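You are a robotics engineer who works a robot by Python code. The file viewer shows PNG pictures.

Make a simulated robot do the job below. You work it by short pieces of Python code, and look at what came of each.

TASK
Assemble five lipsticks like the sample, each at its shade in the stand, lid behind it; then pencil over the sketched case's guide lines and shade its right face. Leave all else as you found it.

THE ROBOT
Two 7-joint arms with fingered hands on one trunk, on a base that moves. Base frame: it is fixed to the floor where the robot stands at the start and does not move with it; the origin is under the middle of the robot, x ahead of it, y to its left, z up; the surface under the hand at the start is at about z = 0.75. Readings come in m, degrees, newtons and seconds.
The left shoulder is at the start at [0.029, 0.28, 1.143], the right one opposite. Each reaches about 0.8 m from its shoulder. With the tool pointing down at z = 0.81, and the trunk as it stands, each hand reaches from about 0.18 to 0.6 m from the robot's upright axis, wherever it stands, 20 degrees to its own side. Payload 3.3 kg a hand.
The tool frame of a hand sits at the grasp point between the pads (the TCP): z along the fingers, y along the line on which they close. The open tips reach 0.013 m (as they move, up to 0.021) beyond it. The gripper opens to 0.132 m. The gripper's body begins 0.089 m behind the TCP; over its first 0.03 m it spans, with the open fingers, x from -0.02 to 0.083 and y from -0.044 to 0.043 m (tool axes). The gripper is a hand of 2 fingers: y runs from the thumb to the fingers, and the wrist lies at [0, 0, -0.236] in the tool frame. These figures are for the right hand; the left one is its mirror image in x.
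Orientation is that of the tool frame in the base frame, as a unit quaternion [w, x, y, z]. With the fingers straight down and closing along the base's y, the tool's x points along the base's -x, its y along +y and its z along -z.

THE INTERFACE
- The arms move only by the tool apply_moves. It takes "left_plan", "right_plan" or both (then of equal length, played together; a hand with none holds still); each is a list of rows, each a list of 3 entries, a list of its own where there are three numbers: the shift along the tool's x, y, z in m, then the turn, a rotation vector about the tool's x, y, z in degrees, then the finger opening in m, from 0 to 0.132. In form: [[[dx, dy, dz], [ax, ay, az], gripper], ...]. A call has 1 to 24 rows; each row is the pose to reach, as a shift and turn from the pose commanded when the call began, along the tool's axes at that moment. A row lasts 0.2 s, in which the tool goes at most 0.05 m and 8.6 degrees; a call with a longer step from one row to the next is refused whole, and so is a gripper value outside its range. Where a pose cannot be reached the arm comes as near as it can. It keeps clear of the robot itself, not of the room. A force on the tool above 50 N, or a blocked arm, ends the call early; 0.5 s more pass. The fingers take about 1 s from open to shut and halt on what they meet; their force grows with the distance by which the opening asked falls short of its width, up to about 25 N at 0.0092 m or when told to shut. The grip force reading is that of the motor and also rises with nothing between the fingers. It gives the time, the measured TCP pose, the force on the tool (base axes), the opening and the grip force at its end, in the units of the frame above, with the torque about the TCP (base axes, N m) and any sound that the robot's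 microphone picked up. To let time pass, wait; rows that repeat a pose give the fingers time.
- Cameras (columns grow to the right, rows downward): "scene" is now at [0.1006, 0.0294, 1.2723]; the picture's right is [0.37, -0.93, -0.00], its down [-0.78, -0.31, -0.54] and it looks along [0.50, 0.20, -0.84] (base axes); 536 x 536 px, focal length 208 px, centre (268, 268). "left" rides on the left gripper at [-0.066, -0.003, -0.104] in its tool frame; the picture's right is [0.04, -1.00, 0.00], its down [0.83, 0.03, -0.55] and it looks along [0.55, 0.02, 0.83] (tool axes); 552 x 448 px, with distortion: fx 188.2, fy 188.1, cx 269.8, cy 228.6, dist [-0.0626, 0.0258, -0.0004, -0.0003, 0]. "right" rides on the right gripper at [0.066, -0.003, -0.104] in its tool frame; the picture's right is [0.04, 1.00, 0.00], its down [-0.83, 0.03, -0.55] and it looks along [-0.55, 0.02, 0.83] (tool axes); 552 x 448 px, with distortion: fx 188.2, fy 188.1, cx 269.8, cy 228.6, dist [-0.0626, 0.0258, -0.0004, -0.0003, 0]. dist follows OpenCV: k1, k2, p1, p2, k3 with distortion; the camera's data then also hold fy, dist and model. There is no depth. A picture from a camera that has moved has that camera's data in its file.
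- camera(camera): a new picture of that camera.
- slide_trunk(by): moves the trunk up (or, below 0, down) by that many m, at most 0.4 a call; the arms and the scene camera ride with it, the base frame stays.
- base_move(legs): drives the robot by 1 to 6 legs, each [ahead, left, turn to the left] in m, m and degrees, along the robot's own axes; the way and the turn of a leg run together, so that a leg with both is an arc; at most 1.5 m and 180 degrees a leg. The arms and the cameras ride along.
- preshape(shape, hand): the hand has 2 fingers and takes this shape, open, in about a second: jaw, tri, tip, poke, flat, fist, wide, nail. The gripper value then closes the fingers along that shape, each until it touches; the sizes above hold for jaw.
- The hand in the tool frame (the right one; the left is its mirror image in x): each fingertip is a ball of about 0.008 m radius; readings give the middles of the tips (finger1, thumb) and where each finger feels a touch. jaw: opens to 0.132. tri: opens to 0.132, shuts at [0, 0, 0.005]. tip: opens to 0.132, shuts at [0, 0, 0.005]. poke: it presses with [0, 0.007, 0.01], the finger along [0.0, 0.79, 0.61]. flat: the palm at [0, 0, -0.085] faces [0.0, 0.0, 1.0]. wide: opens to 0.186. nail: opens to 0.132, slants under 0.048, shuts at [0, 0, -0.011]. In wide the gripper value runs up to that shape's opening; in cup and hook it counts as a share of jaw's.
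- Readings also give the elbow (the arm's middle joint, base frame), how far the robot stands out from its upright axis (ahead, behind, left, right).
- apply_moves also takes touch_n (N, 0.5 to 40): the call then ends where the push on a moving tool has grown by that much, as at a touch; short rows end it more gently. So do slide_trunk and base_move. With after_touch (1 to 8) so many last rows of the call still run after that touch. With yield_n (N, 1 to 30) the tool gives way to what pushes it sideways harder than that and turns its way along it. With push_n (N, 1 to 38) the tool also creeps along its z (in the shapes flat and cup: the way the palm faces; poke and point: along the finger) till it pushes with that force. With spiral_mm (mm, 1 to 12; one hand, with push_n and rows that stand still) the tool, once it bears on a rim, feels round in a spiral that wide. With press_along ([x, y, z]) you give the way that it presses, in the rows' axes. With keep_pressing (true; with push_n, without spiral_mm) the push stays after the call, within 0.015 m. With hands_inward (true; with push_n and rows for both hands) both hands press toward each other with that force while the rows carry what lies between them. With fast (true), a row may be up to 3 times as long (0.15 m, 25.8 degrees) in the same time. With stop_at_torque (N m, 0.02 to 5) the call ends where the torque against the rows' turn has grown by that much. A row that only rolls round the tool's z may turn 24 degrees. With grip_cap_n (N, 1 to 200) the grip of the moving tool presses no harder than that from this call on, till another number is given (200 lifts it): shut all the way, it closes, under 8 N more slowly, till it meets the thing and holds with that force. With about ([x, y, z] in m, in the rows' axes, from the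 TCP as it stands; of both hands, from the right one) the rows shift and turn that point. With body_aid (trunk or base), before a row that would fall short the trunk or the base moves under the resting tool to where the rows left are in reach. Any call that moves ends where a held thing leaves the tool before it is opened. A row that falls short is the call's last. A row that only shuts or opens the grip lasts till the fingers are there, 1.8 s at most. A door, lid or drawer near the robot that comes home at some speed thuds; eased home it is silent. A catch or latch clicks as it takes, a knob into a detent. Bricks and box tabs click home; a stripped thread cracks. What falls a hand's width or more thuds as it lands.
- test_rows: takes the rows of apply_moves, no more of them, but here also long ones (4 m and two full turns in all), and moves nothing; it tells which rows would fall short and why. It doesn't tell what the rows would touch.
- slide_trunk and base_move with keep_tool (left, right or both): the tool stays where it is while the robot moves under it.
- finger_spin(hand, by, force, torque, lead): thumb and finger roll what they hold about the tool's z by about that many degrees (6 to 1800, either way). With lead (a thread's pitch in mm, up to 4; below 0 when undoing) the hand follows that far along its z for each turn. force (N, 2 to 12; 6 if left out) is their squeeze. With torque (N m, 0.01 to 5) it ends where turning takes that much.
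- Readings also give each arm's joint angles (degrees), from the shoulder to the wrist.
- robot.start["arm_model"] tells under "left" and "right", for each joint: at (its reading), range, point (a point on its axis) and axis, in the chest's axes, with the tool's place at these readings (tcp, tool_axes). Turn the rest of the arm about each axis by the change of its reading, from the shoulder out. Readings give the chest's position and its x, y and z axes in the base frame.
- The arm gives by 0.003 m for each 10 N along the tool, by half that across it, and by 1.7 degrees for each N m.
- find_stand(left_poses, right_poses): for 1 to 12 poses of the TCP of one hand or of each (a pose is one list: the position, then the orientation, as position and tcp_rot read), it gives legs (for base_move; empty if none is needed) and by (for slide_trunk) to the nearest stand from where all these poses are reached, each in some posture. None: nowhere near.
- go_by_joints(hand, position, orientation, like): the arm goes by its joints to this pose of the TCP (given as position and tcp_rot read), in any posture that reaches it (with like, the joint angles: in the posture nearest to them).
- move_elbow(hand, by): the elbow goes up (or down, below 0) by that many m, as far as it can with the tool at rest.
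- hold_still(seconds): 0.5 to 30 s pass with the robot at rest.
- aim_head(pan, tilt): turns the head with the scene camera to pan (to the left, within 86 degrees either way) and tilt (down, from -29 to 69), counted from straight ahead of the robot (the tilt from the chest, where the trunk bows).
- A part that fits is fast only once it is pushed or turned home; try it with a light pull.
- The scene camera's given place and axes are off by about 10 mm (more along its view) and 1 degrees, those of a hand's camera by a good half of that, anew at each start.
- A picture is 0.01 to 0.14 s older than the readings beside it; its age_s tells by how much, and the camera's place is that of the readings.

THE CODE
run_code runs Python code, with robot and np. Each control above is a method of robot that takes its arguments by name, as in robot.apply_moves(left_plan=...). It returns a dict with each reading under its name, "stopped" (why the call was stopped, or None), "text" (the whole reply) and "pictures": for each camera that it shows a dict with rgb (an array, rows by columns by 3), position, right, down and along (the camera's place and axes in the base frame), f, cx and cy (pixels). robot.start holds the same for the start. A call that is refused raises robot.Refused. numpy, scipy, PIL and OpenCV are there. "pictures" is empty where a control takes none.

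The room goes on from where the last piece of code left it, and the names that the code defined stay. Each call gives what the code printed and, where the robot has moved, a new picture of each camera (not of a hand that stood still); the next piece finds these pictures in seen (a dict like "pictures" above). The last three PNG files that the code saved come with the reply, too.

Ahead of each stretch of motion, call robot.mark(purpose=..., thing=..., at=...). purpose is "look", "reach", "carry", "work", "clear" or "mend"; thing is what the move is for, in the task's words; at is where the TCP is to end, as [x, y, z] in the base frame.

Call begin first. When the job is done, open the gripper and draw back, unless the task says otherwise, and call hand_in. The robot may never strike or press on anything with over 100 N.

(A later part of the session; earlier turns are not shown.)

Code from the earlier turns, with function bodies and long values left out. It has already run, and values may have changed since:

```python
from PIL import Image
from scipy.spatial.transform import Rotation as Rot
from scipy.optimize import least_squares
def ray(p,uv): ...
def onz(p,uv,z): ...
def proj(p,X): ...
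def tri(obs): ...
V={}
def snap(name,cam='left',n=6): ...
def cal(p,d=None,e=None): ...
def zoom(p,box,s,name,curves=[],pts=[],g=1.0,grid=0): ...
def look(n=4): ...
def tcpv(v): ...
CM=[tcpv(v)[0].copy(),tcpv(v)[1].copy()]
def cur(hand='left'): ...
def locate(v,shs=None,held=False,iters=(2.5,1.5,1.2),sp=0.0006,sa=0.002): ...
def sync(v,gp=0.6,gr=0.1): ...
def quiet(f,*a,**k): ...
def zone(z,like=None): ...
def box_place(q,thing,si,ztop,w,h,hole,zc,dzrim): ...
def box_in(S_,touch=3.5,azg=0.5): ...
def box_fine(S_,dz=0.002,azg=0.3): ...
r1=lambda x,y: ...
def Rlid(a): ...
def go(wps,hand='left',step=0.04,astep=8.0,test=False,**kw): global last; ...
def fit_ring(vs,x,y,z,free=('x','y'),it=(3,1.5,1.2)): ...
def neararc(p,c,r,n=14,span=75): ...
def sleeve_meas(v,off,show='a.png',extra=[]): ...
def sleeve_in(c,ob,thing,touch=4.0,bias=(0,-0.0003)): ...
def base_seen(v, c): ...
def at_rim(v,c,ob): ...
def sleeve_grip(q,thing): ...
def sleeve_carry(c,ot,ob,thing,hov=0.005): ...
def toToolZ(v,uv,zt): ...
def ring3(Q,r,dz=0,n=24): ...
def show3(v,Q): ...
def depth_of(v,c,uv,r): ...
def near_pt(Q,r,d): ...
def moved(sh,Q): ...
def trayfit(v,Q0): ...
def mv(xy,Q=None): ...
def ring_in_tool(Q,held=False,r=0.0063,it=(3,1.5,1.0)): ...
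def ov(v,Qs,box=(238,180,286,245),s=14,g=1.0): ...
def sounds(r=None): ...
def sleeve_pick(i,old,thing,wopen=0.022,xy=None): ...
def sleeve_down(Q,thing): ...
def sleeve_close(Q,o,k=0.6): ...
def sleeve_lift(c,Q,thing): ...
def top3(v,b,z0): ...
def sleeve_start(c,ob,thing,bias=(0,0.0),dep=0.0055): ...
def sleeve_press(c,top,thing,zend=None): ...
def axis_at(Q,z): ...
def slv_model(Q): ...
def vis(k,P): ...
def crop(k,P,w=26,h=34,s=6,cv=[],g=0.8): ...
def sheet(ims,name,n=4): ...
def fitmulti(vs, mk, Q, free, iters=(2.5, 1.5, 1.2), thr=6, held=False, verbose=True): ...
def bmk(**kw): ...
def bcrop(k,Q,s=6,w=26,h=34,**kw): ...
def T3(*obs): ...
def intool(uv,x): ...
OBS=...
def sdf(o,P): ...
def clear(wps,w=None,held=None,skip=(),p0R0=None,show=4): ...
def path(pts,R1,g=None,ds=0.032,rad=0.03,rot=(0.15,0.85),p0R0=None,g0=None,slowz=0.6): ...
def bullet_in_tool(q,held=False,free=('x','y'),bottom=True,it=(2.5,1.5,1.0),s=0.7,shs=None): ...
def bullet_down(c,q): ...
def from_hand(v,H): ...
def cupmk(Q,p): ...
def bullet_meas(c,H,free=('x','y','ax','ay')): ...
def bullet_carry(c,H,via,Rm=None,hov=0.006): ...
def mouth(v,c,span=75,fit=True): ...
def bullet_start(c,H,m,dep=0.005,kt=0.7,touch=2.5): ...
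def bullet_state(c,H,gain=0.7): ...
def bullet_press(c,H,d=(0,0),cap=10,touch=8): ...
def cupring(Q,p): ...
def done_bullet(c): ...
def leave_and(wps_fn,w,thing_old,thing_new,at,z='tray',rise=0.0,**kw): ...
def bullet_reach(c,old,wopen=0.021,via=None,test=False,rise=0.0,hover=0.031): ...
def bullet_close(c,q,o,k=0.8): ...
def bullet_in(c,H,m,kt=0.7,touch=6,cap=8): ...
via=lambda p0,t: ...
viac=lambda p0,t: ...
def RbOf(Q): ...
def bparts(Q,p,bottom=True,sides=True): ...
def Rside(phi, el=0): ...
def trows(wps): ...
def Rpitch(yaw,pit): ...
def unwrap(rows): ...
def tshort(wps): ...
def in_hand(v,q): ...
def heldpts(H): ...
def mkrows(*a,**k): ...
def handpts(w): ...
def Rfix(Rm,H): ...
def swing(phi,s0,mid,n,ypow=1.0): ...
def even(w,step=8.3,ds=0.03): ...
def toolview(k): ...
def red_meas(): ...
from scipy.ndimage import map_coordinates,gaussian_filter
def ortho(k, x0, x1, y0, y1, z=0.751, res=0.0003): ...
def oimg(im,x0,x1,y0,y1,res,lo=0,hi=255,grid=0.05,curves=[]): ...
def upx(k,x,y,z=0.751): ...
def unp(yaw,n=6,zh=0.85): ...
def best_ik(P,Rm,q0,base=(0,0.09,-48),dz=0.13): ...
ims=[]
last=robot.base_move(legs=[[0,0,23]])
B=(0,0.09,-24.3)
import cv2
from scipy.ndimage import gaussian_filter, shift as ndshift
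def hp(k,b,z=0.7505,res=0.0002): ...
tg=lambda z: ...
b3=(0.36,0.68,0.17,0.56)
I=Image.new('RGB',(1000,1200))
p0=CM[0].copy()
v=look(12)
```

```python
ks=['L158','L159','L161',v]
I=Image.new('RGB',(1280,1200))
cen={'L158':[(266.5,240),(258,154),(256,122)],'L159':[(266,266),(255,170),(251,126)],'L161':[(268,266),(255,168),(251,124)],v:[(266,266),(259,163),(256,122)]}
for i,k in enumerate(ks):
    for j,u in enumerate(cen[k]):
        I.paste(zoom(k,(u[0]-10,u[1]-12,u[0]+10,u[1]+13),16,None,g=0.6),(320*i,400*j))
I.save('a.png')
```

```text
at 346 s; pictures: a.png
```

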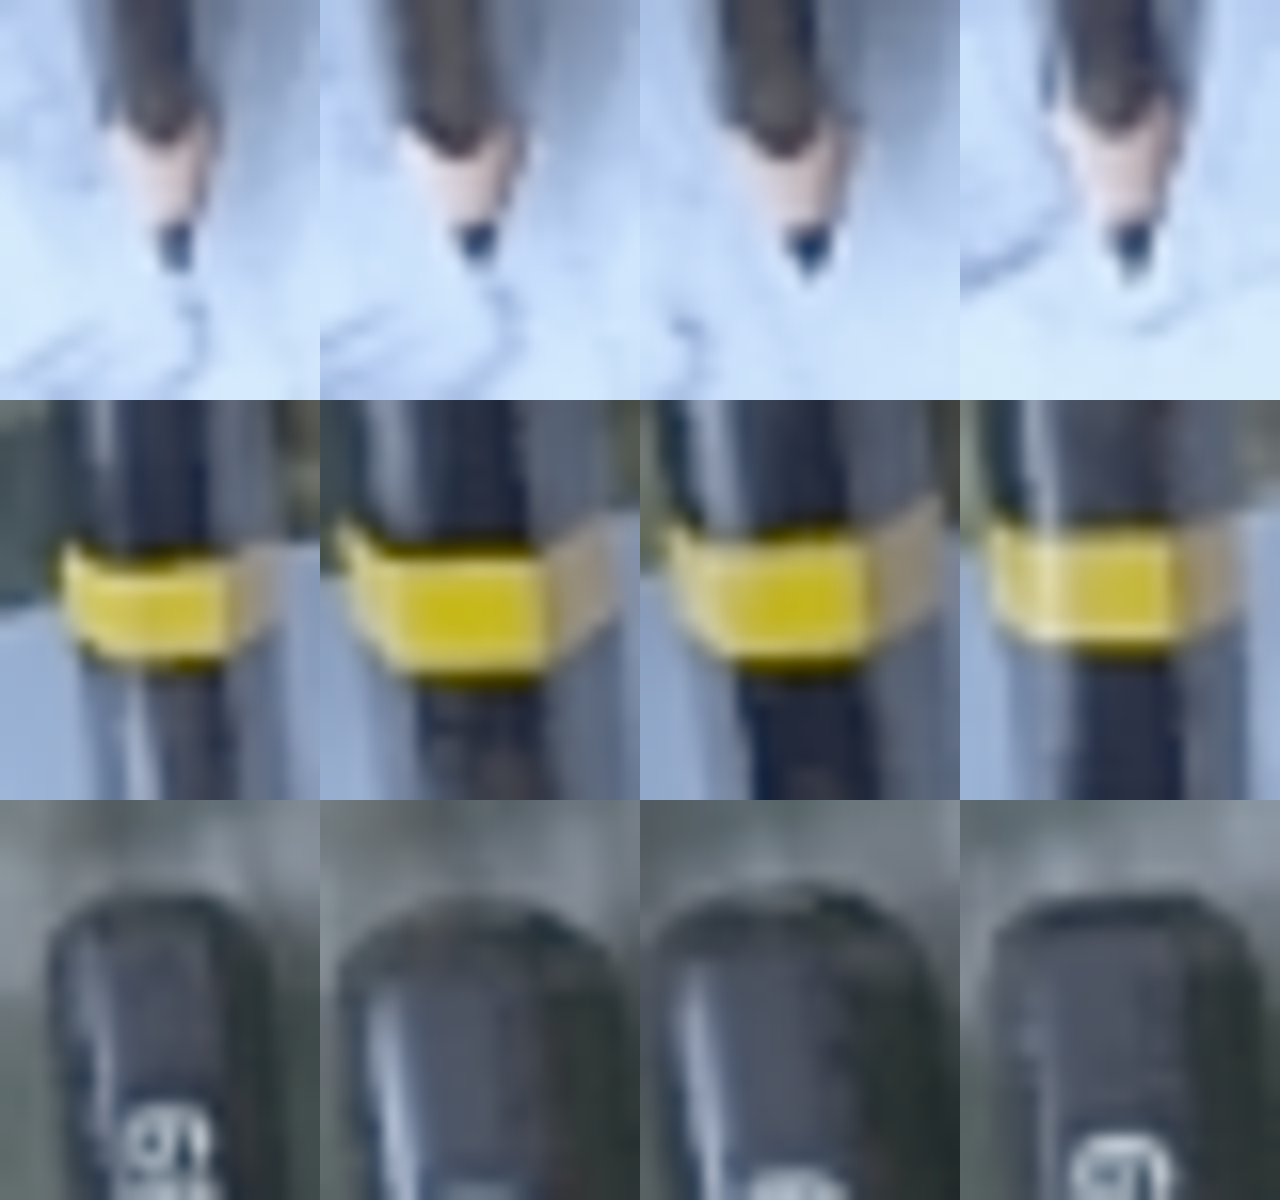

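```python
def uv_(k,j,px,py,i):
    u=cen[k][j];return np.array([int(u[0]-10)+(px-320*i)/16-.5,int(u[1]-12)+(py-400*j)/16-.5])
obs={'L158':(0,(178,274),(172,590),(62,278)),'L159':(1,(481,268),(476,578),(338,614)),'L161':(2,(810,278),(805,565),(668,942)),v:(3,(1134,282),(1116,572),(988,1245))}
U={k:(uv_(k,0,*o[1],o[0]),uv_(k,1,*o[2],o[0]),(o[3][1]-o[3][0])/16) for k,o in obs.items()}
Tt=tri([(cal('L157'),(231.6,280.05)),(cal('L158'),U['L158'][0]),(cal('L159'),U['L159'][0])]);Bt=tri([(cal('L157'),(281.4,247.2)),(cal('L158'),U['L158'][1]),(cal('L159'),U['L159'][1])]);print(Tt,Bt,np.linalg.norm(Tt[0]-Bt[0]))
LTB=np.linalg.norm(Tt[0]-Bt[0])
for k in ('L158','L159'):
    p=cal(k);print(k,'band width mm',U[k][2]*((Bt[0]-p['position'])@p['along'])/188.2*1000)
def toolcam(k):
    p=cal(k);t,R=tcpv(k);q=dict(p);q['position']=R.T@(p['position']-t)
    for a in ('right','down','along'): q[a]=R.T@p[a]
    return q
for k in ('L159','L161',v):
    q=toolcam(k);o=q['position'];rt=ray(q,U[k][0])[0];rb=ray(q,U[k][1])[0]
    for wd in (0.0077,0.008):
        dep=wd*188.2/U[k][2];b=o+rb*dep/(rb@q['along'])
        from scipy.optimize import brentq
        t=o+rt*brentq(lambda s:np.linalg.norm(o+rt*s-b)-LTB,0.1,0.2)
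        m=t+(b-t)*(t[0]/(t[0]-b[0]));print(k,wd,'tip',(t*1000).round(1),'band',(b*1000).round(1),'at pinch',(m*1000).round(1))
```

```text
(array([0.5203, 0.36  , 0.7549]), [0.0, 0.4, 0.5]) (array([0.4747, 0.3008, 0.7632]), [0.4, 1.2, 0.6]) 0.07514647493718211
L158 band width mm 7.955367719192343
L159 band width mm 7.924688716606798
L159 0.0077 tip [33.3 -1.  -5.5] band [-41.2  -0.2 -15.4] at pinch [ 0.  -0.6 -9.9]
L159 0.008 tip [34.5 -0.9 -4.4] band [-40.3   0.1 -12.1] at pinch [ 0.  -0.4 -7.9]
L161 0.0077 tip [32.7 -2.9 -6.8] band [-42.1  -0.4 -14.1] at pinch [  0.   -1.8 -10. ]
L161 0.008 tip [33.7 -2.8 -5.8] band [-41.2  -0.2 -10.7] at pinch [ 0.  -1.6 -8. ]
L162 0.0077 tip [32.8 -1.6 -6.9] band [-42.4  -1.7  -7.2] at pinch [ 0.  -1.6 -7. ]
L162 0.008 tip [33.6 -1.6 -6.1] band [-41.5  -1.4  -3.5] at pinch [ 0.  -1.5 -4.9]
at 346 s; pictures: none, as the robot has not moved
```

```python
TIP=np.array([0.0334,-0.0016,-0.0063]);PAX=np.array([-1,0,0.025]);PAX/=np.linalg.norm(PAX)
HELD=np.array([np.r_[TIP+PAX*s,min(0.004,0.0003+s*0.3)] for s in np.linspace(0,0.095,20)])
RD=Rpitch(305,70)
def tippath(pts,R1,ds=0.03,rot=(0.05,1.0)):
    p0,R0=cur();w=path(pts,R1,None,ds=ds,rot=rot,p0R0=(p0+R0@TIP,R0))
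    return [(a-R@TIP,R,None) for a,R,_ in w]
H0=np.array([0.529,0.338,0.764])
w=tippath([np.array([0.522,0.358,0.79]),np.array([0.528,0.340,0.785]),H0],RD,rot=(0.12,0.9))
print(len(w));clear(w,w=0.002,held=HELD);go(w,test=True)
for P in [(0.474,0.361),(0.481,0.343),(0.483,0.378),(0.531,0.374),(0.528,0.339)]:
    T=np.r_[P,0.7515]-RD@TIP;q,e,m=best_ik(T,RD,np.array(last['left_joint angles']),B,0.13);print(P,q.round(0),round(m,1),end=' ');clear([(T,RD,None)],w=0.002,p0R0=(T,RD))
```

```text
13
clear [(-11.5, 'cloth'), (11.8, 'table'), (145.5, 'mat'), (166.3, 'stand')]
13 ['every row is in reach', 'left fingertips at the last pose, as now bent (base frame): [[0.539, 0.339, 0.797], [0.525, 0.33, 0.797]]']
(0.474, 0.361) [-15.  42.   1.  60. -34.  41. 101.] 49.7 clear [(1.6, 'cloth'), (25.5, 'table'), (202.7, 'mat'), (215.4, 'rack')]
(0.481, 0.343) [-14.  39.   3.  61. -37.  37.  99.] 46.7 clear [(1.4, 'cloth'), (25.5, 'table'), (185.4, 'mat'), (201.3, 'rack')]
(0.483, 0.378) [-11.  43.   1.  52. -41.  45.  96.] 43.3 clear [(9.7, 'cloth'), (25.5, 'table'), (220.2, 'mat'), (234.5, 'rack')]
(0.531, 0.374) [  5.  45. -15.  38. -36.  51. 101.] 36.1 clear [(21.0, 'cloth'), (25.5, 'table'), (220.0, 'mat'), (238.8, 'stand')]
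(0.528, 0.339) [  0.  41.  -5.  47. -40.  40.  97.] 43.8 clear [(10.6, 'cloth'), (25.5, 'table'), (185.1, 'mat'), (203.9, 'stand')]
at 346 s; pictures: scene
```

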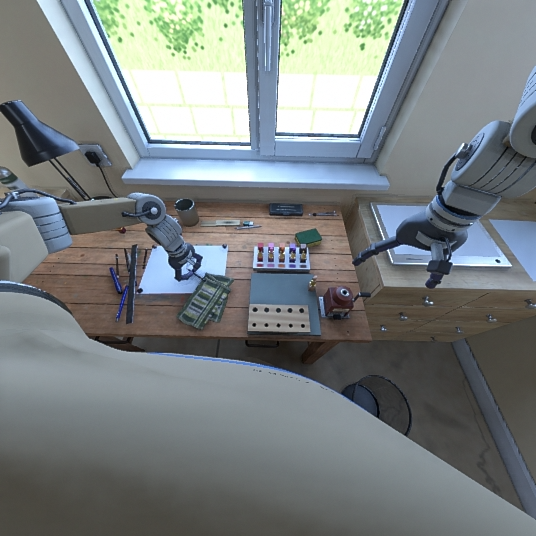

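```python
print(OBS['cloth'])
robot.mark(purpose='carry',thing='pencil',at=(H0-RD@TIP).tolist())
go(w);print(last['left_fingertips'],last['left_joint angles'],sounds())
v=look(40)
zoom(v,(0,0,552,448),2,'a.png');zoom(v,(180,110,360,350),4,'b.png')
bx=(0.455,0.565,0.31,0.41)
g=ortho(v,*bx,z=0.751,res=0.0001).mean(-1);g=g/gaussian_filter(np.maximum(g,np.percentile(g,30)),40)
oimg(g[...,None].repeat(3,-1),*bx,0.0001,lo=0.88,hi=1.04,grid=0.01).save('c.png')
```

```text
('b', 0.37, 0.27, 0.1, 0.075, 0, 0.775)
t 348.7 p [0.5394, 0.3262, 0.7927] yaw -54.9 F [0.0, 0.2, -0.7] w 0.0 gf 14.8  [[0.0009, -0.0004, -0.0071], [0.0, -0.0043, -0.0068]]
[[0.0002, 0.0059, -0.0112], [0.0, -0.01, -0.0119]] [-2.8, 49.1, -30.9, 56.2, -2.4, 43.6, 128.4] []
at 349 s; pictures: scene, left, a.png, b.png, c.png
```

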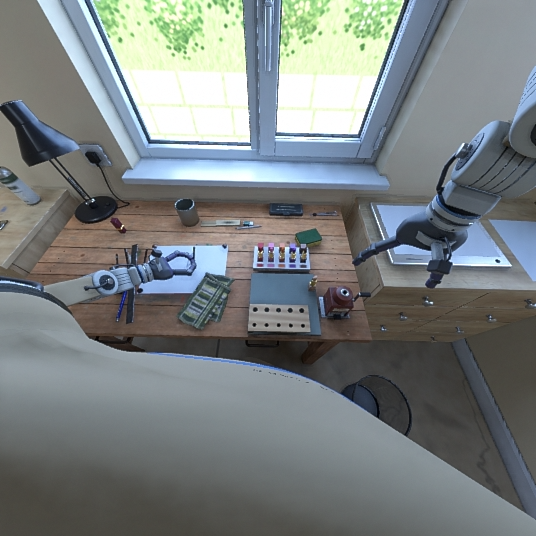

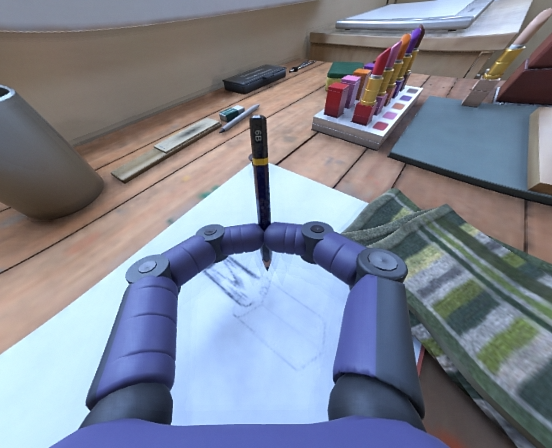

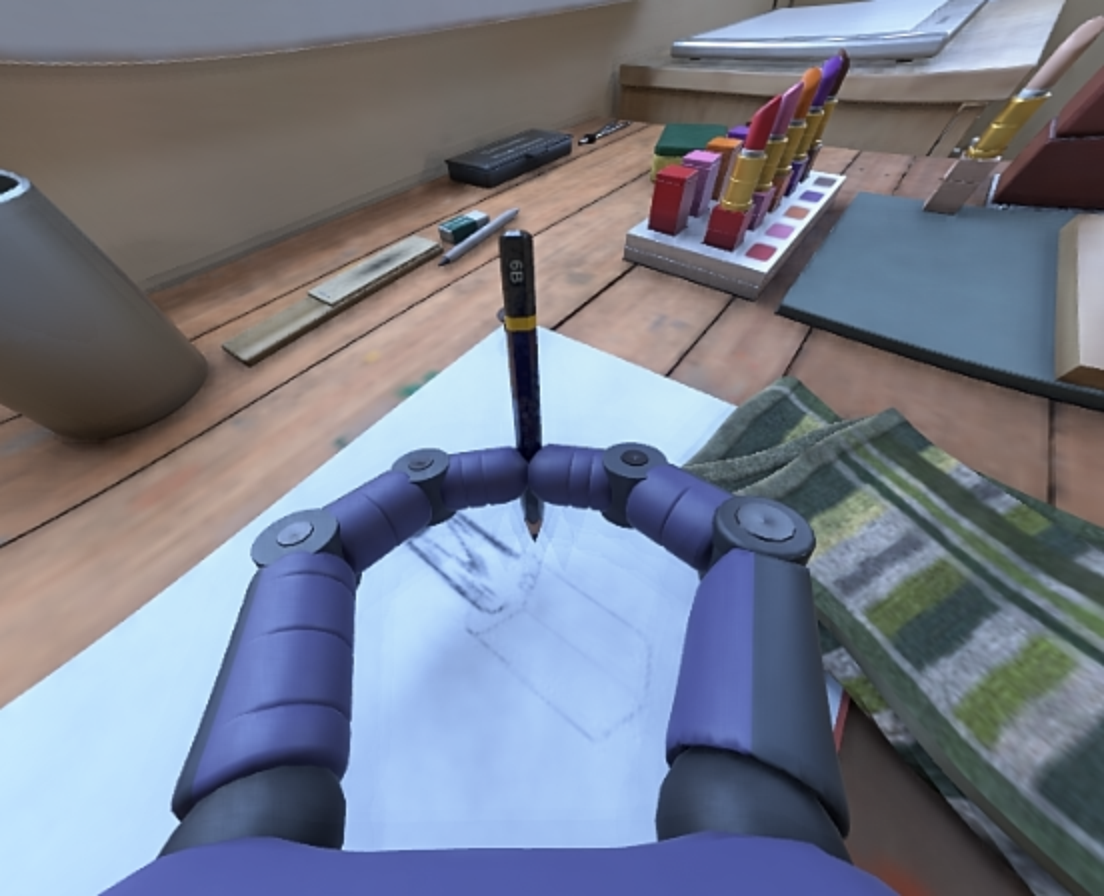

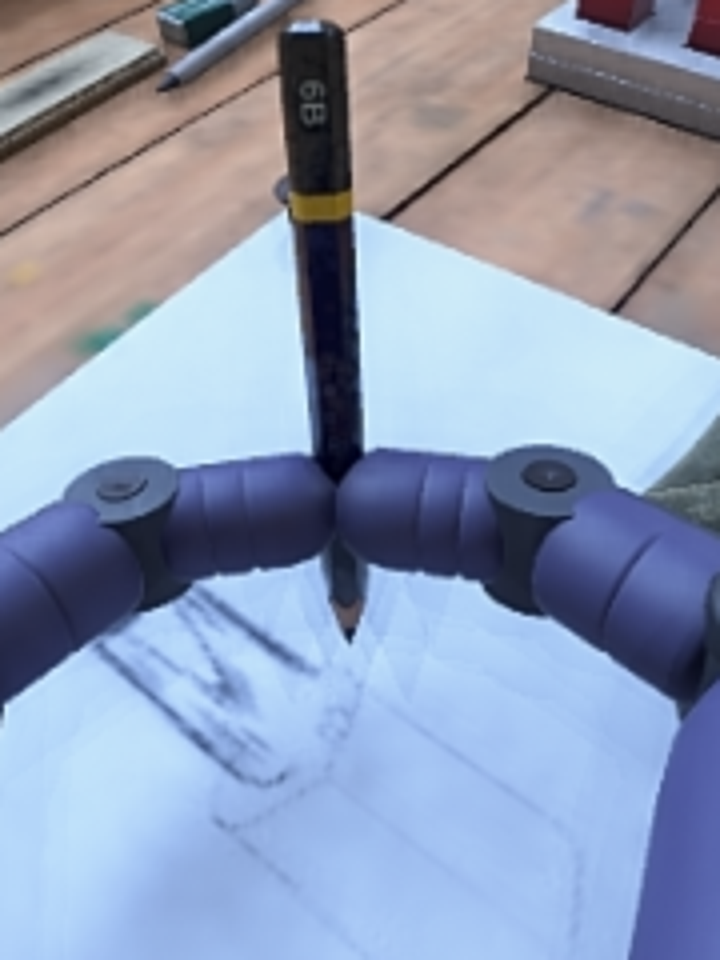

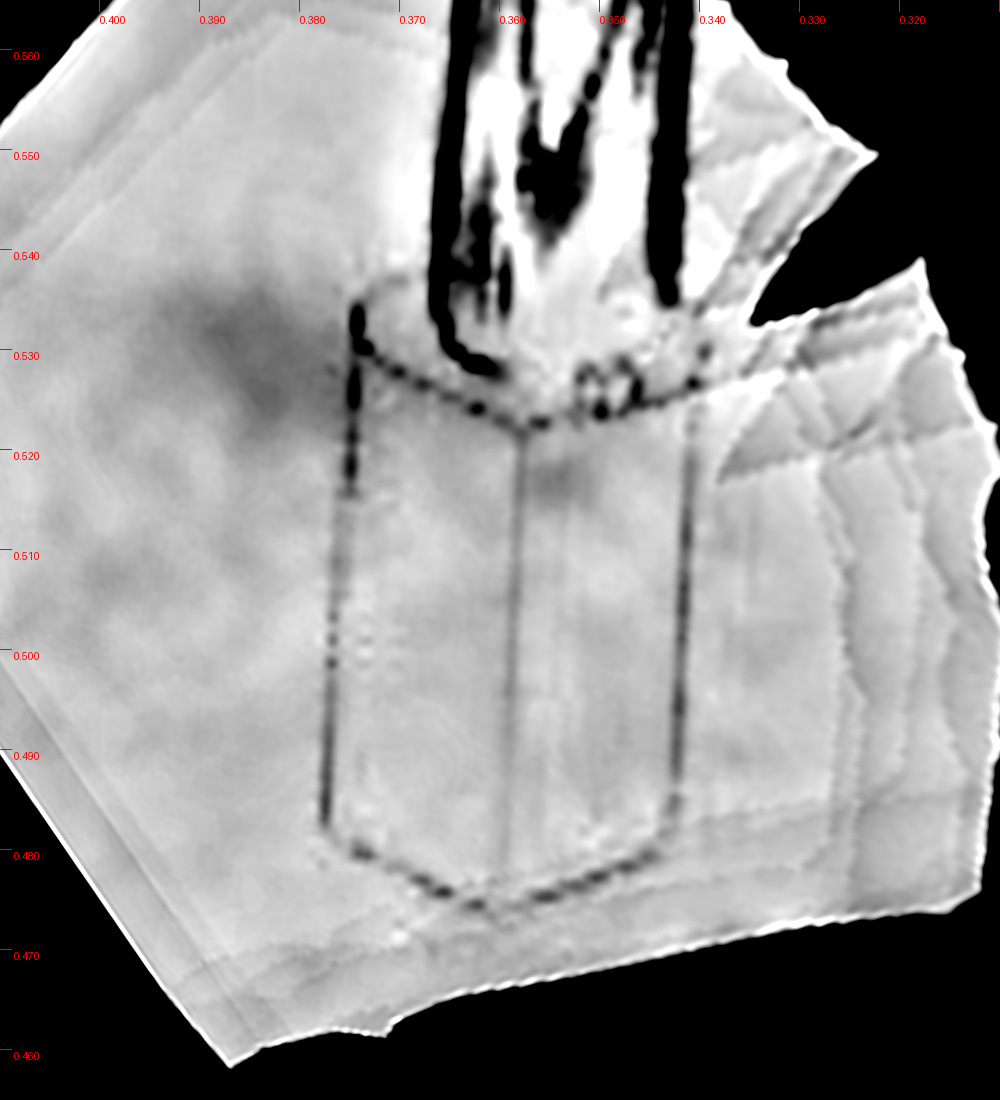

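```python
v=look(120);VG=v
b4=(0.510,0.550,0.330,0.385)
def norm(k,b,res=0.00005,z=0.751,sg=0.004):
    g=ortho(k,*b,z=z,res=res).mean(-1)
    from scipy.ndimage import grey_closing
    n=int(sg/res);sm=cv2.morphologyEx(g.astype(np.float32),cv2.MORPH_CLOSE,cv2.getStructuringElement(cv2.MORPH_ELLIPSE,(n|1,n|1)));return g/gaussian_filter(sm,n/4)
g=norm(v,b4);oimg(g[...,None].repeat(3,-1),*b4,0.00005,lo=0.85,hi=1.01,grid=0.005).save('a.png')
b5=(b4[0]-0.0045,b4[1]-0.0045,b4[2]+0.003,b4[3]+0.003)
g=norm('L157',b5);oimg(g[...,None].repeat(3,-1),*b4,0.00005,lo=0.85,hi=1.01,grid=0.005).save('b.png')
g=norm('L158',b5);oimg(g[...,None].repeat(3,-1),*b4,0.00005,lo=0.85,hi=1.01,grid=0.005).save('c.png')
```

```text
at 349 s; pictures: a.png, b.png, c.png
```

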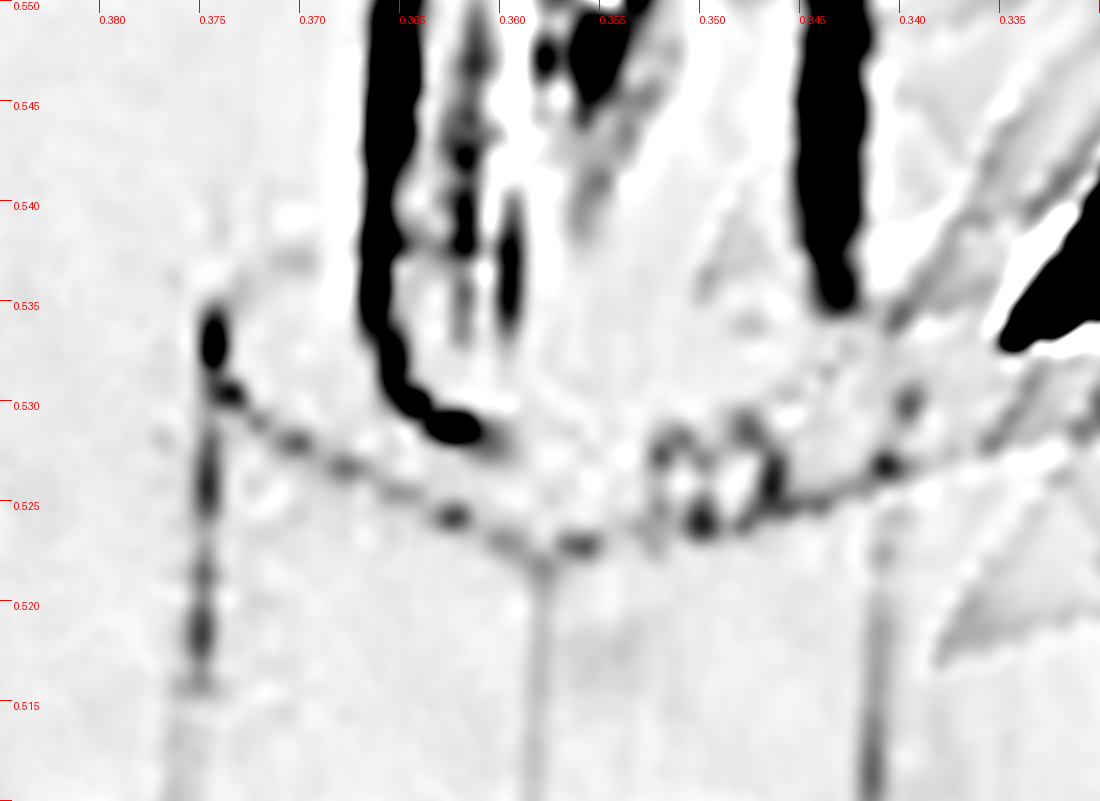

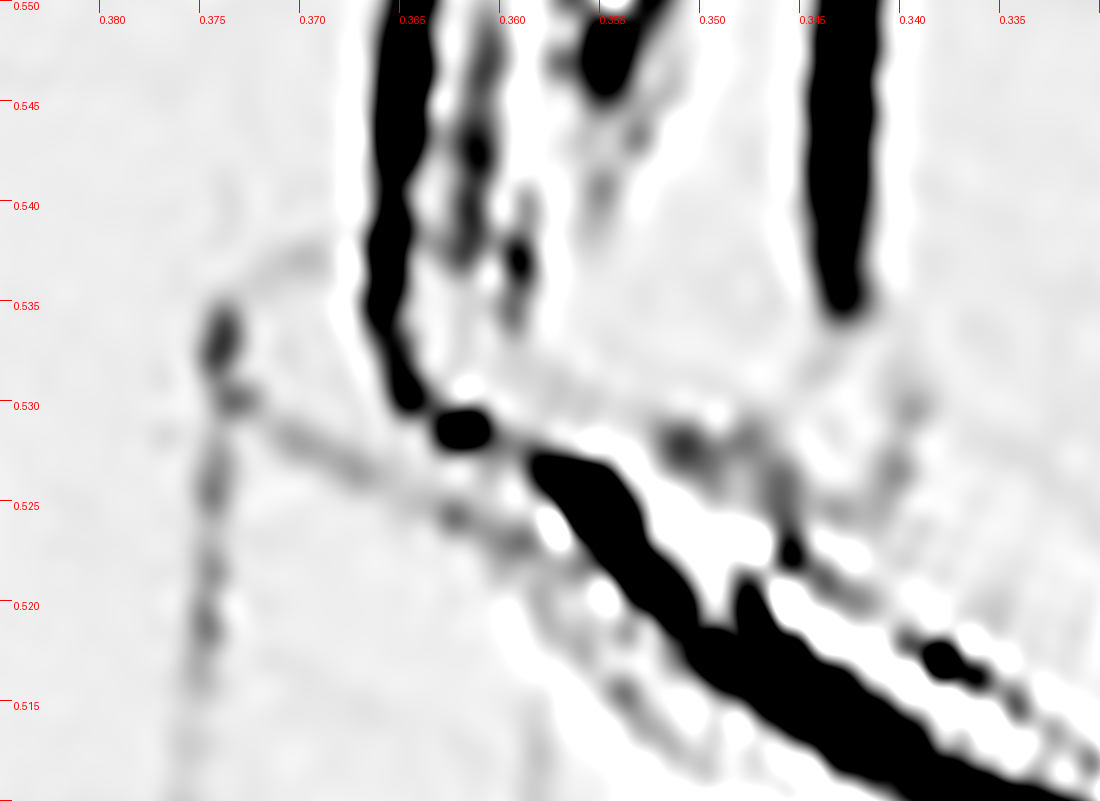

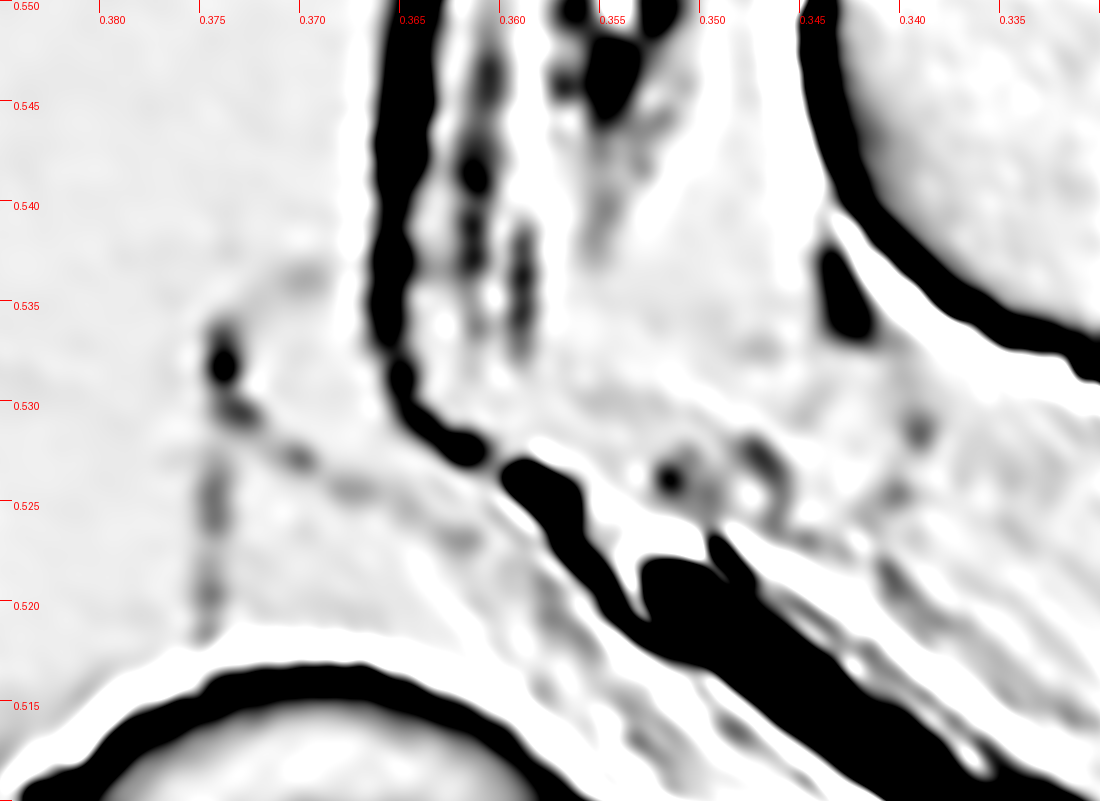

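```python
locate(VG);E_loc=V[VG]['e'].copy();V[VG].pop('e');print(tcpv(VG)[0],CM[0],last['left_position'],np.degrees(Rot.from_matrix(tcpv(VG)[1]@CM[1].T).as_rotvec()))
ZP=0.751
def ridge(k,a,b,w=0.0018,n=None,z=None):
    p=cal(k);a=np.array(a);b=np.array(b);L=np.linalg.norm(b-a);t=(b-a)/L;nn=np.array([-t[1],t[0]]);n=n or max(3,int(L/0.002))
    img=p['f32'].mean(-1);out=[];ts=np.arange(-w-0.001,w+0.001,0.00005)
    for s in np.linspace(0.001,L-0.001,n):
        pr=0
        for o in np.linspace(-0.001,0.001,7):
            P=a+t*(s+o)+ts[:,None]*nn;u=proj(p,np.c_[P,np.full(len(P),z or ZP)]);pr=pr+map_coordinates(img,[u[:,1],u[:,0]],order=3)/7
        pr=gaussian_filter(pr,5,mode='nearest');base_=np.interp(ts,[ts[0],ts[-1]],[pr[:5].mean(),pr[-5:].mean()]);d=base_-pr;d[np.abs(ts)>w]=-9;i=d.argmax()
        out.append((s,ts[i],d[i],(d>d[i]/2).sum()*0.00005))
    return np.array(out),t,nn
GL={'L':((0.4825,0.3775),(0.534,0.3742)),'M':((0.4755,0.3597),(0.521,0.3578)),'R':((0.483,0.3425),(0.524,0.3407)),'TLv':((0.5303,0.3735),(0.5225,0.3588)),'TRv':((0.5223,0.357),(0.5268,0.3403)),'BLv':((0.4808,0.376),(0.4741,0.361)),'BRv':((0.4741,0.359),(0.480,0.3435))}
LN={}
for k,(a,b) in GL.items():
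    r,t,nn=ridge(VG,a,b);s=least_squares(lambda x:(x[0]+x[1]*r[:,0]-r[:,1])*np.clip(r[:,2]/8,0.2,1),[0,0],loss='cauchy',f_scale=0.0002).x
    L=np.linalg.norm(np.array(b)-a);LN[k]=(np.array(a)+nn*s[0],np.array(b)+nn*(s[0]+s[1]*L))
    print(k,LN[k],'res',((r[:,1]-s[0]-s[1]*r[:,0])*1000).round(1),'depth',r[:,2].mean().round(1))
def isect(l1,l2):
    t=np.linalg.solve(np.c_[l1[1]-l1[0],l2[0]-l2[1]],l2[0]-l1[0]);return l1[0]+t[0]*(l1[1]-l1[0])
C={'TL':isect(LN['L'],LN['TLv']),'TM':(isect(LN['M'],LN['TLv'])+isect(LN['M'],LN['TRv']))/2,'TR':isect(LN['R'],LN['TRv']),'BL':isect(LN['L'],LN['BLv']),'BM':(isect(LN['M'],LN['BLv'])+isect(LN['M'],LN['BRv']))/2,'BR':isect(LN['R'],LN['BRv'])}
print(C)
I=Image.new('RGB',(640,800))
for i,k in enumerate(['L162',VG]):
    for j,u in enumerate([(266,266),(259,163)]): I.paste(zoom(k,(u[0]-10,u[1]-12,u[0]+10,u[1]+13),16,None,g=0.6),(320*i,400*j))
I.save('a.png')
```

```text
L164 e [-0.5 -0.2  0.3 -1.1  0.8 -1.4] n 111 / 126 tcp [0.5397 0.326  0.7937] yaw -55.08
[0.5403 0.3264 0.7933] [0.5403 0.3247 0.7932] [0.5394, 0.3262, 0.7927] [-0.0984 -0.1635  0.0058]
L (array([0.4825, 0.3778]), array([0.534 , 0.3741])) res [-0.2 -0.2 -0.2 -0.1 -0.   0.   0.1  0.2  0.2  0.3  0.3  0.2  0.3  0.4  0.4  0.2 -0.3 -0.3 -0.2 -0.1 -0.1  0.  -0.  -0.1  0.2] depth 12.0
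M (array([0.4755, 0.36  ]), array([0.521 , 0.3578])) res [ 0.9  0.  -0.1 -0.1  0.  -0.1 -0.1 -0.1 -0.   0.  -0.   0.   0.1  0.1  0.  -0.   0.   0.   0.  -0.  -0.  -0. ] depth 4.7
R (array([0.483 , 0.3427]), array([0.524 , 0.3408])) res [ 0.1 -0.  -0.1 -0.  -0.1 -0.   0.   0.   0.  -0.  -0.   0.   0.1  0.   0.1  0.  -0.  -0.  -0.  -0.2] depth 10.7
TLv (array([0.5296, 0.3739]), array([0.5224, 0.3589])) res [ 0.6  0.  -0.1  0.  -0.1 -0.1  0.   0. ] depth 9.8
TRv (array([0.5226, 0.3571]), array([0.5258, 0.34  ])) res [-0.1  0.2  0.1 -0.2 -0.3  0.   0.   0.8] depth 12.8
BLv (array([0.4808, 0.376 ]), array([0.4738, 0.3611])) res [-0.1  0.   0.   0.2 -0.  -0.2 -0.1  0.1] depth 9.3
BRv (array([0.474, 0.359]), array([0.4799, 0.3435])) res [ 0.1  0.1 -0.1 -0.1  0.   0.1 -0.1  0.1] depth 10.1
{'TL': array([0.5299, 0.3744]), 'TM': array([0.5222, 0.3578]), 'TR': array([0.5257, 0.3407]), 'BL': array([0.4817, 0.3779]), 'BM': array([0.4734, 0.3601]), 'BR': array([0.4801, 0.3429])}
at 349 s; pictures: a.png
```

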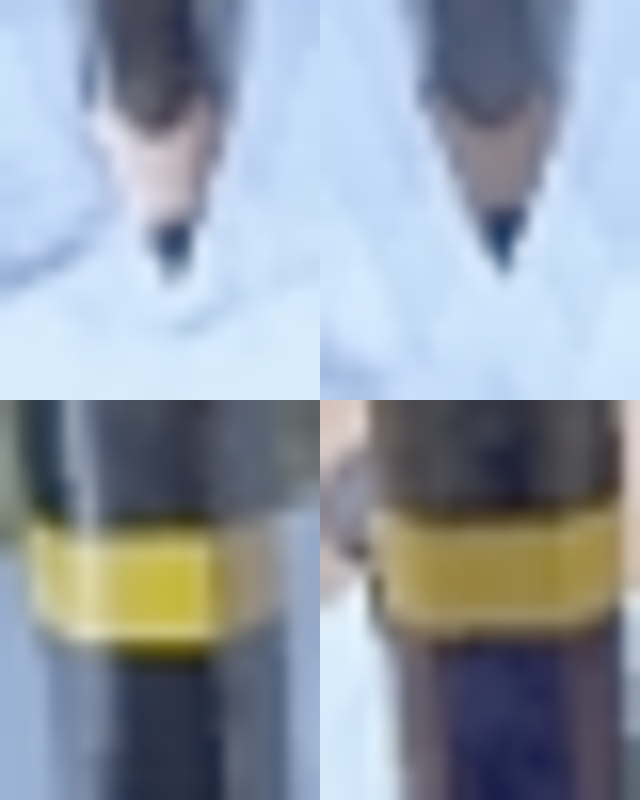

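```python
def tipfit(k,ut,ub,wb):
    q=toolcam(k);o=q['position'];rt=ray(q,ut)[0];rb=ray(q,ub)[0];dep=0.00794*188.2/wb;b=o+rb*dep/(rb@q['along'])
    t=o+rt*brentq(lambda s:np.linalg.norm(o+rt*s-b)-LTB,0.1,0.2);return t,b
UT=np.array([267.06,270.9]);TIP,BD=tipfit(VG,UT,(259.75,160.5),15.7);print(TIP,BD)
CM[0]=tcpv(VG)[0].copy();RD=CM[1].copy()
C['TR']=np.array([0.5262,0.3406]);C['E']=np.array([0.5303,0.3400]);C['A0']=np.array([0.5345,0.3741]);C['A1']=np.array([0.5365,0.3716]);C['A']=np.array([0.5376,0.3672])
tp=lambda xy,z:np.r_[xy[0],xy[1],z]-RD@TIP
print('tip now',CM[0]+RD@TIP)
robot.mark(purpose='reach',thing='guide lines of the sketched case',at=tp(C['E'],0.751).tolist())
go([(tp(C['E'],0.7555),None,0.0,3),(tp(C['E'],0.748),None,0.0,19)],touch_n=1.3);print(last['stopped'],last['left_fingertips'])
v=look(20);t_,R_=tcpv(v);print('tip',t_+R_@TIP,'cmd',CM[0]+RD@TIP)
zoom(v,(220,240,330,350),9,'a.png')
```

```text
[ 0.0336 -0.002  -0.0059] [-0.0414 -0.0021 -0.0018]
tip now [0.5289 0.3392 0.7638]
t 351.4 p [0.5424, 0.3262, 0.7824] yaw -54.8 F [0.1, 0.6, 1.4] w 0.0 gf 14.7 STOP stopped in row 11 (left hand): the force on the tool changed by as much as  [[0.0003, -0.0003, -0.0067], [-0.0002, -0.0039, -0.0071]]
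stopped in row 11 (left hand): the force on the tool changed by as much as was asked; the commanded pose now lies on the row's line, as far along as the tool got [[0.0002, 0.0059, -0.0112], [0.0, -0.01, -0.0119]]
tip [0.5305 0.3389 0.7531] cmd [0.5303 0.34   0.7528]
at 351 s; pictures: scene, left, a.png
```

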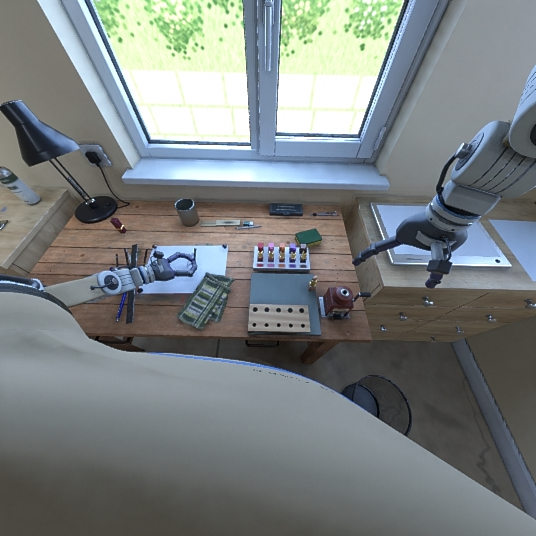

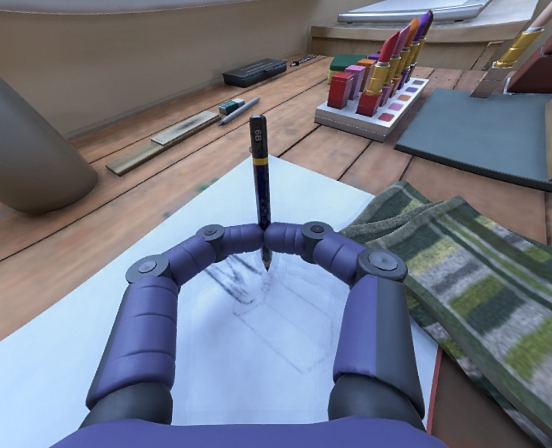

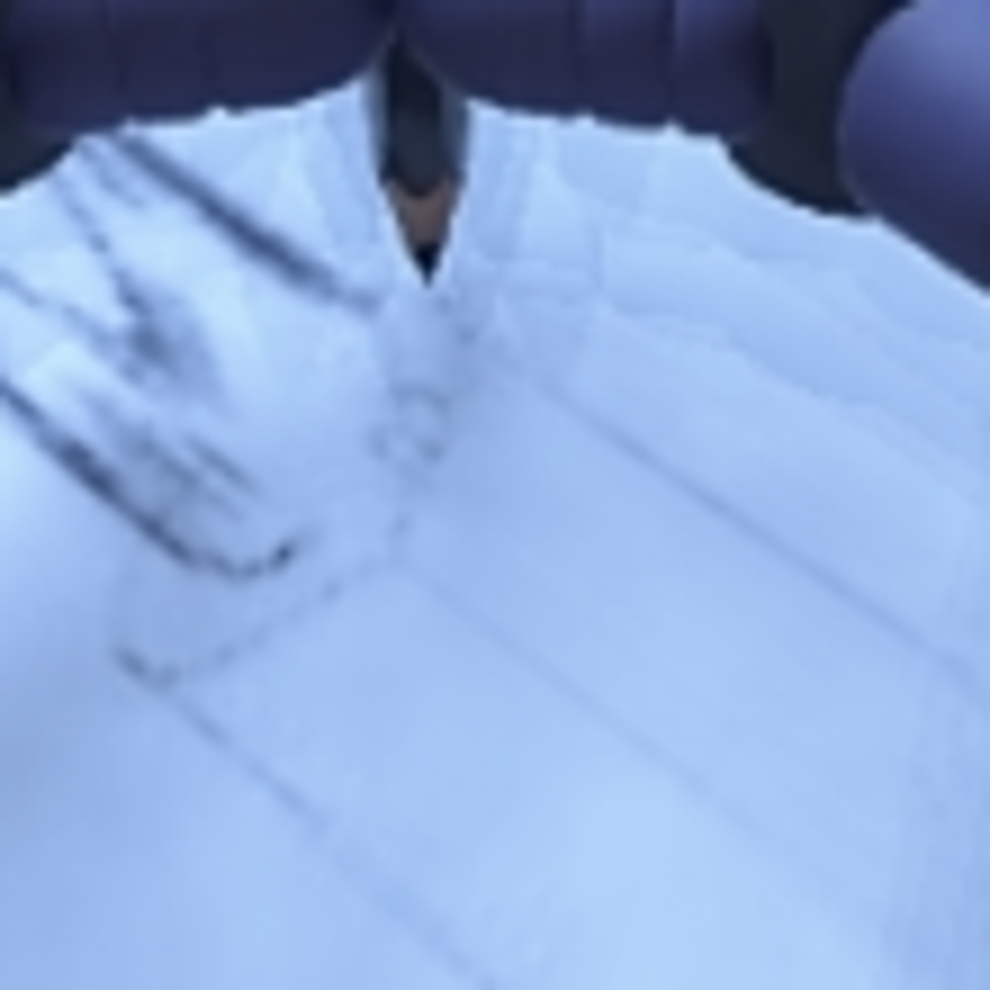

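```python
def force(n=16):
    F=[]
    for i in range(n):
        r=robot.camera(camera='left');F.append(r['left_contact_force']+r['left_ft_torque'])
    F=np.array(F);return F.mean(0),F.std(0)
print(force(), robot.camera(camera='left')['time'])
for k in ('L158','L159'):
    p=cal(k)
    print(k,p['position'])
ZP=0.753
def rez(k,xy,z0,z1):
    o=cal(k)['position'];return (o+(np.r_[xy,z0]-o)*(z1-o[2])/(z0-o[2]))[:2]
C0=dict(C);C={n:rez(VG,x,0.751,ZP) for n,x in C0.items()};print(C)
bx=(0.465,0.565,0.32,0.40)
ims=[]
for k in (VG,v):
    g=norm(k,bx,res=0.00015,z=ZP);order=['E','TR','BR','BM','BL','TL','A0','A1','A']
    ims.append(oimg(g[...,None].repeat(3,-1),*bx,0.00015,lo=0.85,hi=1.01,grid=0.01,curves=[[C[n] for n in order],[C[n] for n in ('TL','TM','TR')],[C['TM'],C['BM']]]))
I=Image.new('RGB',(2*ims[0].width,ims[0].height));I.paste(ims[0],(0,0));I.paste(ims[1],(ims[0].width,0));I.save('a.png')
print('tip on paper',onz(cal(v),UT,ZP))
```

```text
Traceback (most recent call last):
  File "code235", line 7, in <module>
    print(force(), robot.camera(camera='left')['time'])
          ~~~~~^^
  File "code235", line 5, in force
    r=robot.camera(camera='left');F.append(r['left_contact_force']+r['left_ft_torque'])
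                                           ~^^^^^^^^^^^^^^^^^^^^^^
KeyError: 'left_contact_force'
at 351 s; pictures: none, as the robot has not moved
```

```python
ZP=0.753
def rez(k,xy,z0,z1):
    o=cal(k)['position'];return (o+(np.r_[xy,z0]-o)*(z1-o[2])/(z0-o[2]))[:2]
C0=dict(C);C={n:rez(VG,x,0.751,ZP) for n,x in C0.items()};print(C)
bx=(0.465,0.565,0.32,0.40)
ims=[]
for k in (VG,v):
    g=norm(k,bx,res=0.00015,z=ZP);order=['E','TR','BR','BM','BL','TL','A0','A1','A']
    ims.append(oimg(g[...,None].repeat(3,-1),*bx,0.00015,lo=0.85,hi=1.01,grid=0.01,curves=[[C[n] for n in order],[C[n] for n in ('TL','TM','TR')],[C['TM'],C['BM']]]))
I=Image.new('RGB',(2*ims[0].width,ims[0].height));I.paste(ims[0],(0,0));I.paste(ims[1],(ims[0].width,0));I.save('a.png')
print('tip on paper',onz(cal(v),UT,ZP))
for k,(a,b) in LN.items():
    a,b=rez(VG,a,0.751,ZP),rez(VG,b,0.751,ZP);r0=ridge(VG,a,b)[0];r1=ridge(v,a,b)[0];print(k,(np.median(r1[:,1]-r0[:,1])*1000).round(2))
```

```text
{'TL': array([0.5293, 0.3745]), 'TM': array([0.5217, 0.3581]), 'TR': array([0.5257, 0.3412]), 'BL': array([0.4818, 0.378 ]), 'BM': array([0.4737, 0.3604]), 'BR': array([0.4803, 0.3434]), 'E': array([0.5297, 0.3406]), 'A0': array([0.5339, 0.3742]), 'A1': array([0.5359, 0.3717]), 'A': array([0.5369, 0.3674])}
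tip on paper [0.5305 0.3389 0.753 ]
L -0.5
M -0.45
R -0.5
TLv -0.5
TRv -0.83
BLv -0.58
BRv -0.95
at 351 s; pictures: a.png
```

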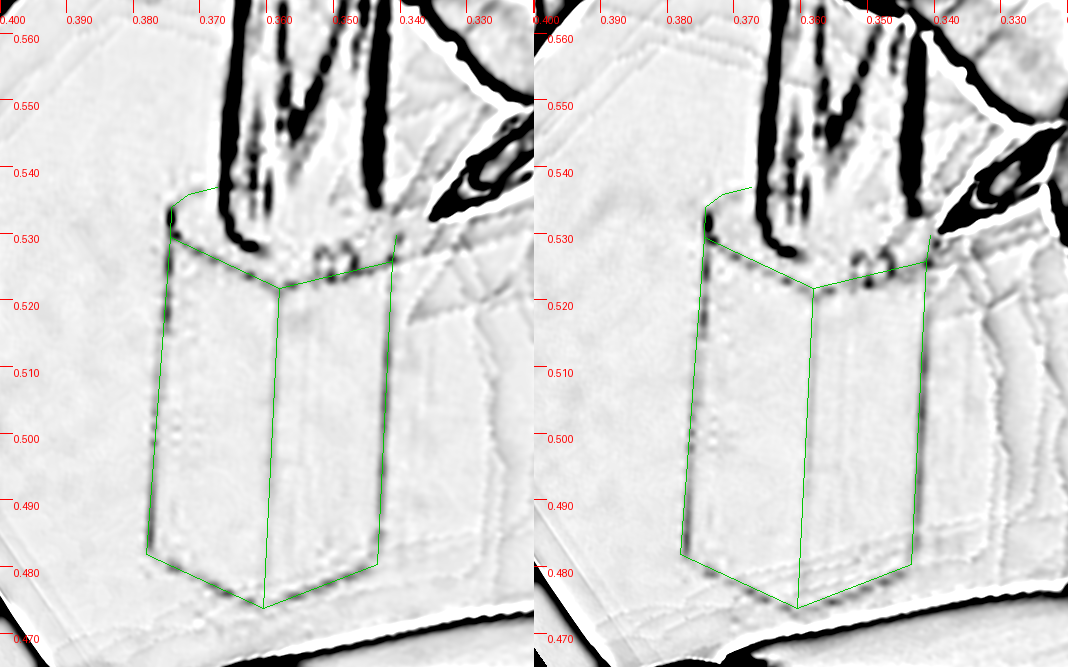

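```python
from scipy.ndimage import binary_opening,binary_dilation,distance_transform_edt
RB=(0.455,0.605,0.315,0.405);RS=0.0002
gx,gy=np.meshgrid(np.arange(RB[1],RB[0],-RS),np.arange(RB[3],RB[2],-RS),indexing='ij')
def dark(k):
    p=V[k]
    if 'dk' not in p:
        g=p['f32'].mean(-1);m=binary_dilation(binary_opening(g<105,np.ones((5,5))),iterations=4);m[250:275,258:276]=True
        cl=cv2.morphologyEx(g,cv2.MORPH_CLOSE,cv2.getStructuringElement(cv2.MORPH_ELLIPSE,(9,9)));p['dk']=1-g/gaussian_filter(cl,1.5);p['ok']=~m
    return p['dk'],p['ok']
def sampd(k,X,Y,e=None,order=1):
    d,ok=dark(k);u=proj(cal(k,None,e),np.c_[X.ravel(),Y.ravel(),np.full(X.size,ZP)])
    return map_coordinates(d,[u[:,1],u[:,0]],order=order).reshape(X.shape),(map_coordinates(ok.astype(float),[u[:,1],u[:,0]],order=1)>0.99).reshape(X.shape)
def segd(X,Y,a,b):
    a=np.array(a)[:2];b=np.array(b)[:2];d=b-a;t=np.clip(((X-a[0])*d[0]+(Y-a[1])*d[1])/max(d@d,1e-12),0,1);return np.hypot(X-a[0]-t*d[0],Y-a[1]-t*d[1])
RD_,RM_=sampd(VG,gx,gy,order=3);GUIDE=RD_.copy()
near=np.minimum.reduce([segd(gx,gy,C[a],C[b]) for a,b in [('E','BR'),('BR','BM'),('BM','BL'),('BL','A0'),('TL','TM'),('TM','TR'),('TM','BM')]])<0.003
ART=((gx>0.524)&(gy>0.339-(gx-0.524)*0.06)&(gy<0.371))|near
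RM_&=ART
def reg(k,excl=[],contact=True,upd=True,verbose=True):
    m=RM_.copy()
    for a,b in excl: m&=segd(gx,gy,a,b)>0.0035
    m[1::2]=False;m[:,1::2]=False;X,Y,D=gx[m],gy[m],RD_[m]
    V[k]['e']=np.zeros(6);t,R=tcpv(k);dz=ZP-(t+R@TIP)[2] if contact else 0
    E=lambda x:np.array([x[0],x[1],dz if contact else x[3],0,0,x[2]])
    best=None
    for a in np.arange(-0.003,0.0031,0.0005):
        for b in np.arange(-0.003,0.0031,0.0005):
            d,ok=sampd(k,X[::3],Y[::3],E([a,b,0,0]));c=np.corrcoef(d[ok],D[::3][ok])[0,1]
            if best is None or c>best[0]: best=(c,a,b)
    x0=[best[1],best[2],0,0];ok=sampd(k,X,Y,E(x0))[1]
    f=lambda x:np.r_[(sampd(k,X[ok],Y[ok],E(x),3)[0]-D[ok])/0.03,x[2]/0.0005,x[3]/0.0001]
    s=least_squares(f,x0,x_scale=0.001,diff_step=None,loss='soft_l1',jac=lambda x:np.array([(f(x+d*1e-4)-f(x-d*1e-4))/2e-4 for d in np.eye(4)]).T,max_nfev=15)
    V[k]['e']=E(s.x);t,R=tcpv(k)
    if verbose: print(k,'e',(V[k]['e'][[0,1,2,5]]*1000).round(2),'corr %.2f'%best[0],'n',ok.sum(),'tip',((t+R@TIP)*1000).round(1),'cmd',((CM[0]+CM[1]@TIP)*1000).round(1))
    if upd:
        d,ok=sampd(k,gx,gy,order=3);chg=np.zeros_like(ok)
        for a,b in excl: chg|=segd(gx,gy,a,b)<=0.0035
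        w_=ok&ART&(chg|~RM_);RD_[w_]=d[w_];RM_[w_]=True;RM_[chg&~ok]=False
    return t+R@TIP
def show(k,name='a.png',b=(0.465,0.555,0.325,0.395),res=0.0001,lines=True):
    im=ortho(k,*b,z=ZP,res=res);cv=[[C[n] for n in ['E','TR','BR','BM','BL','TL','A0','A1','A']],[C[n] for n in ('TL','TM','TR')],[C['TM'],C['BM']]]
    I1=oimg(im,*b,res,grid=0.01);I2=oimg(im,*b,res,grid=0.01,curves=cv);I=Image.new('RGB',(2*I1.width,I1.height));I.paste(I1,(0,0));I.paste(I2,(I1.width,0));I.save(name)
tip=reg(v)
```

```text
L165 e [ 0.73  0.4  -0.09  2.05] corr 0.94 n 15352 tip [531.3 339.4 753. ] cmd [530.3 340.  752.8]
at 351 s; pictures: none, as the robot has not moved
```

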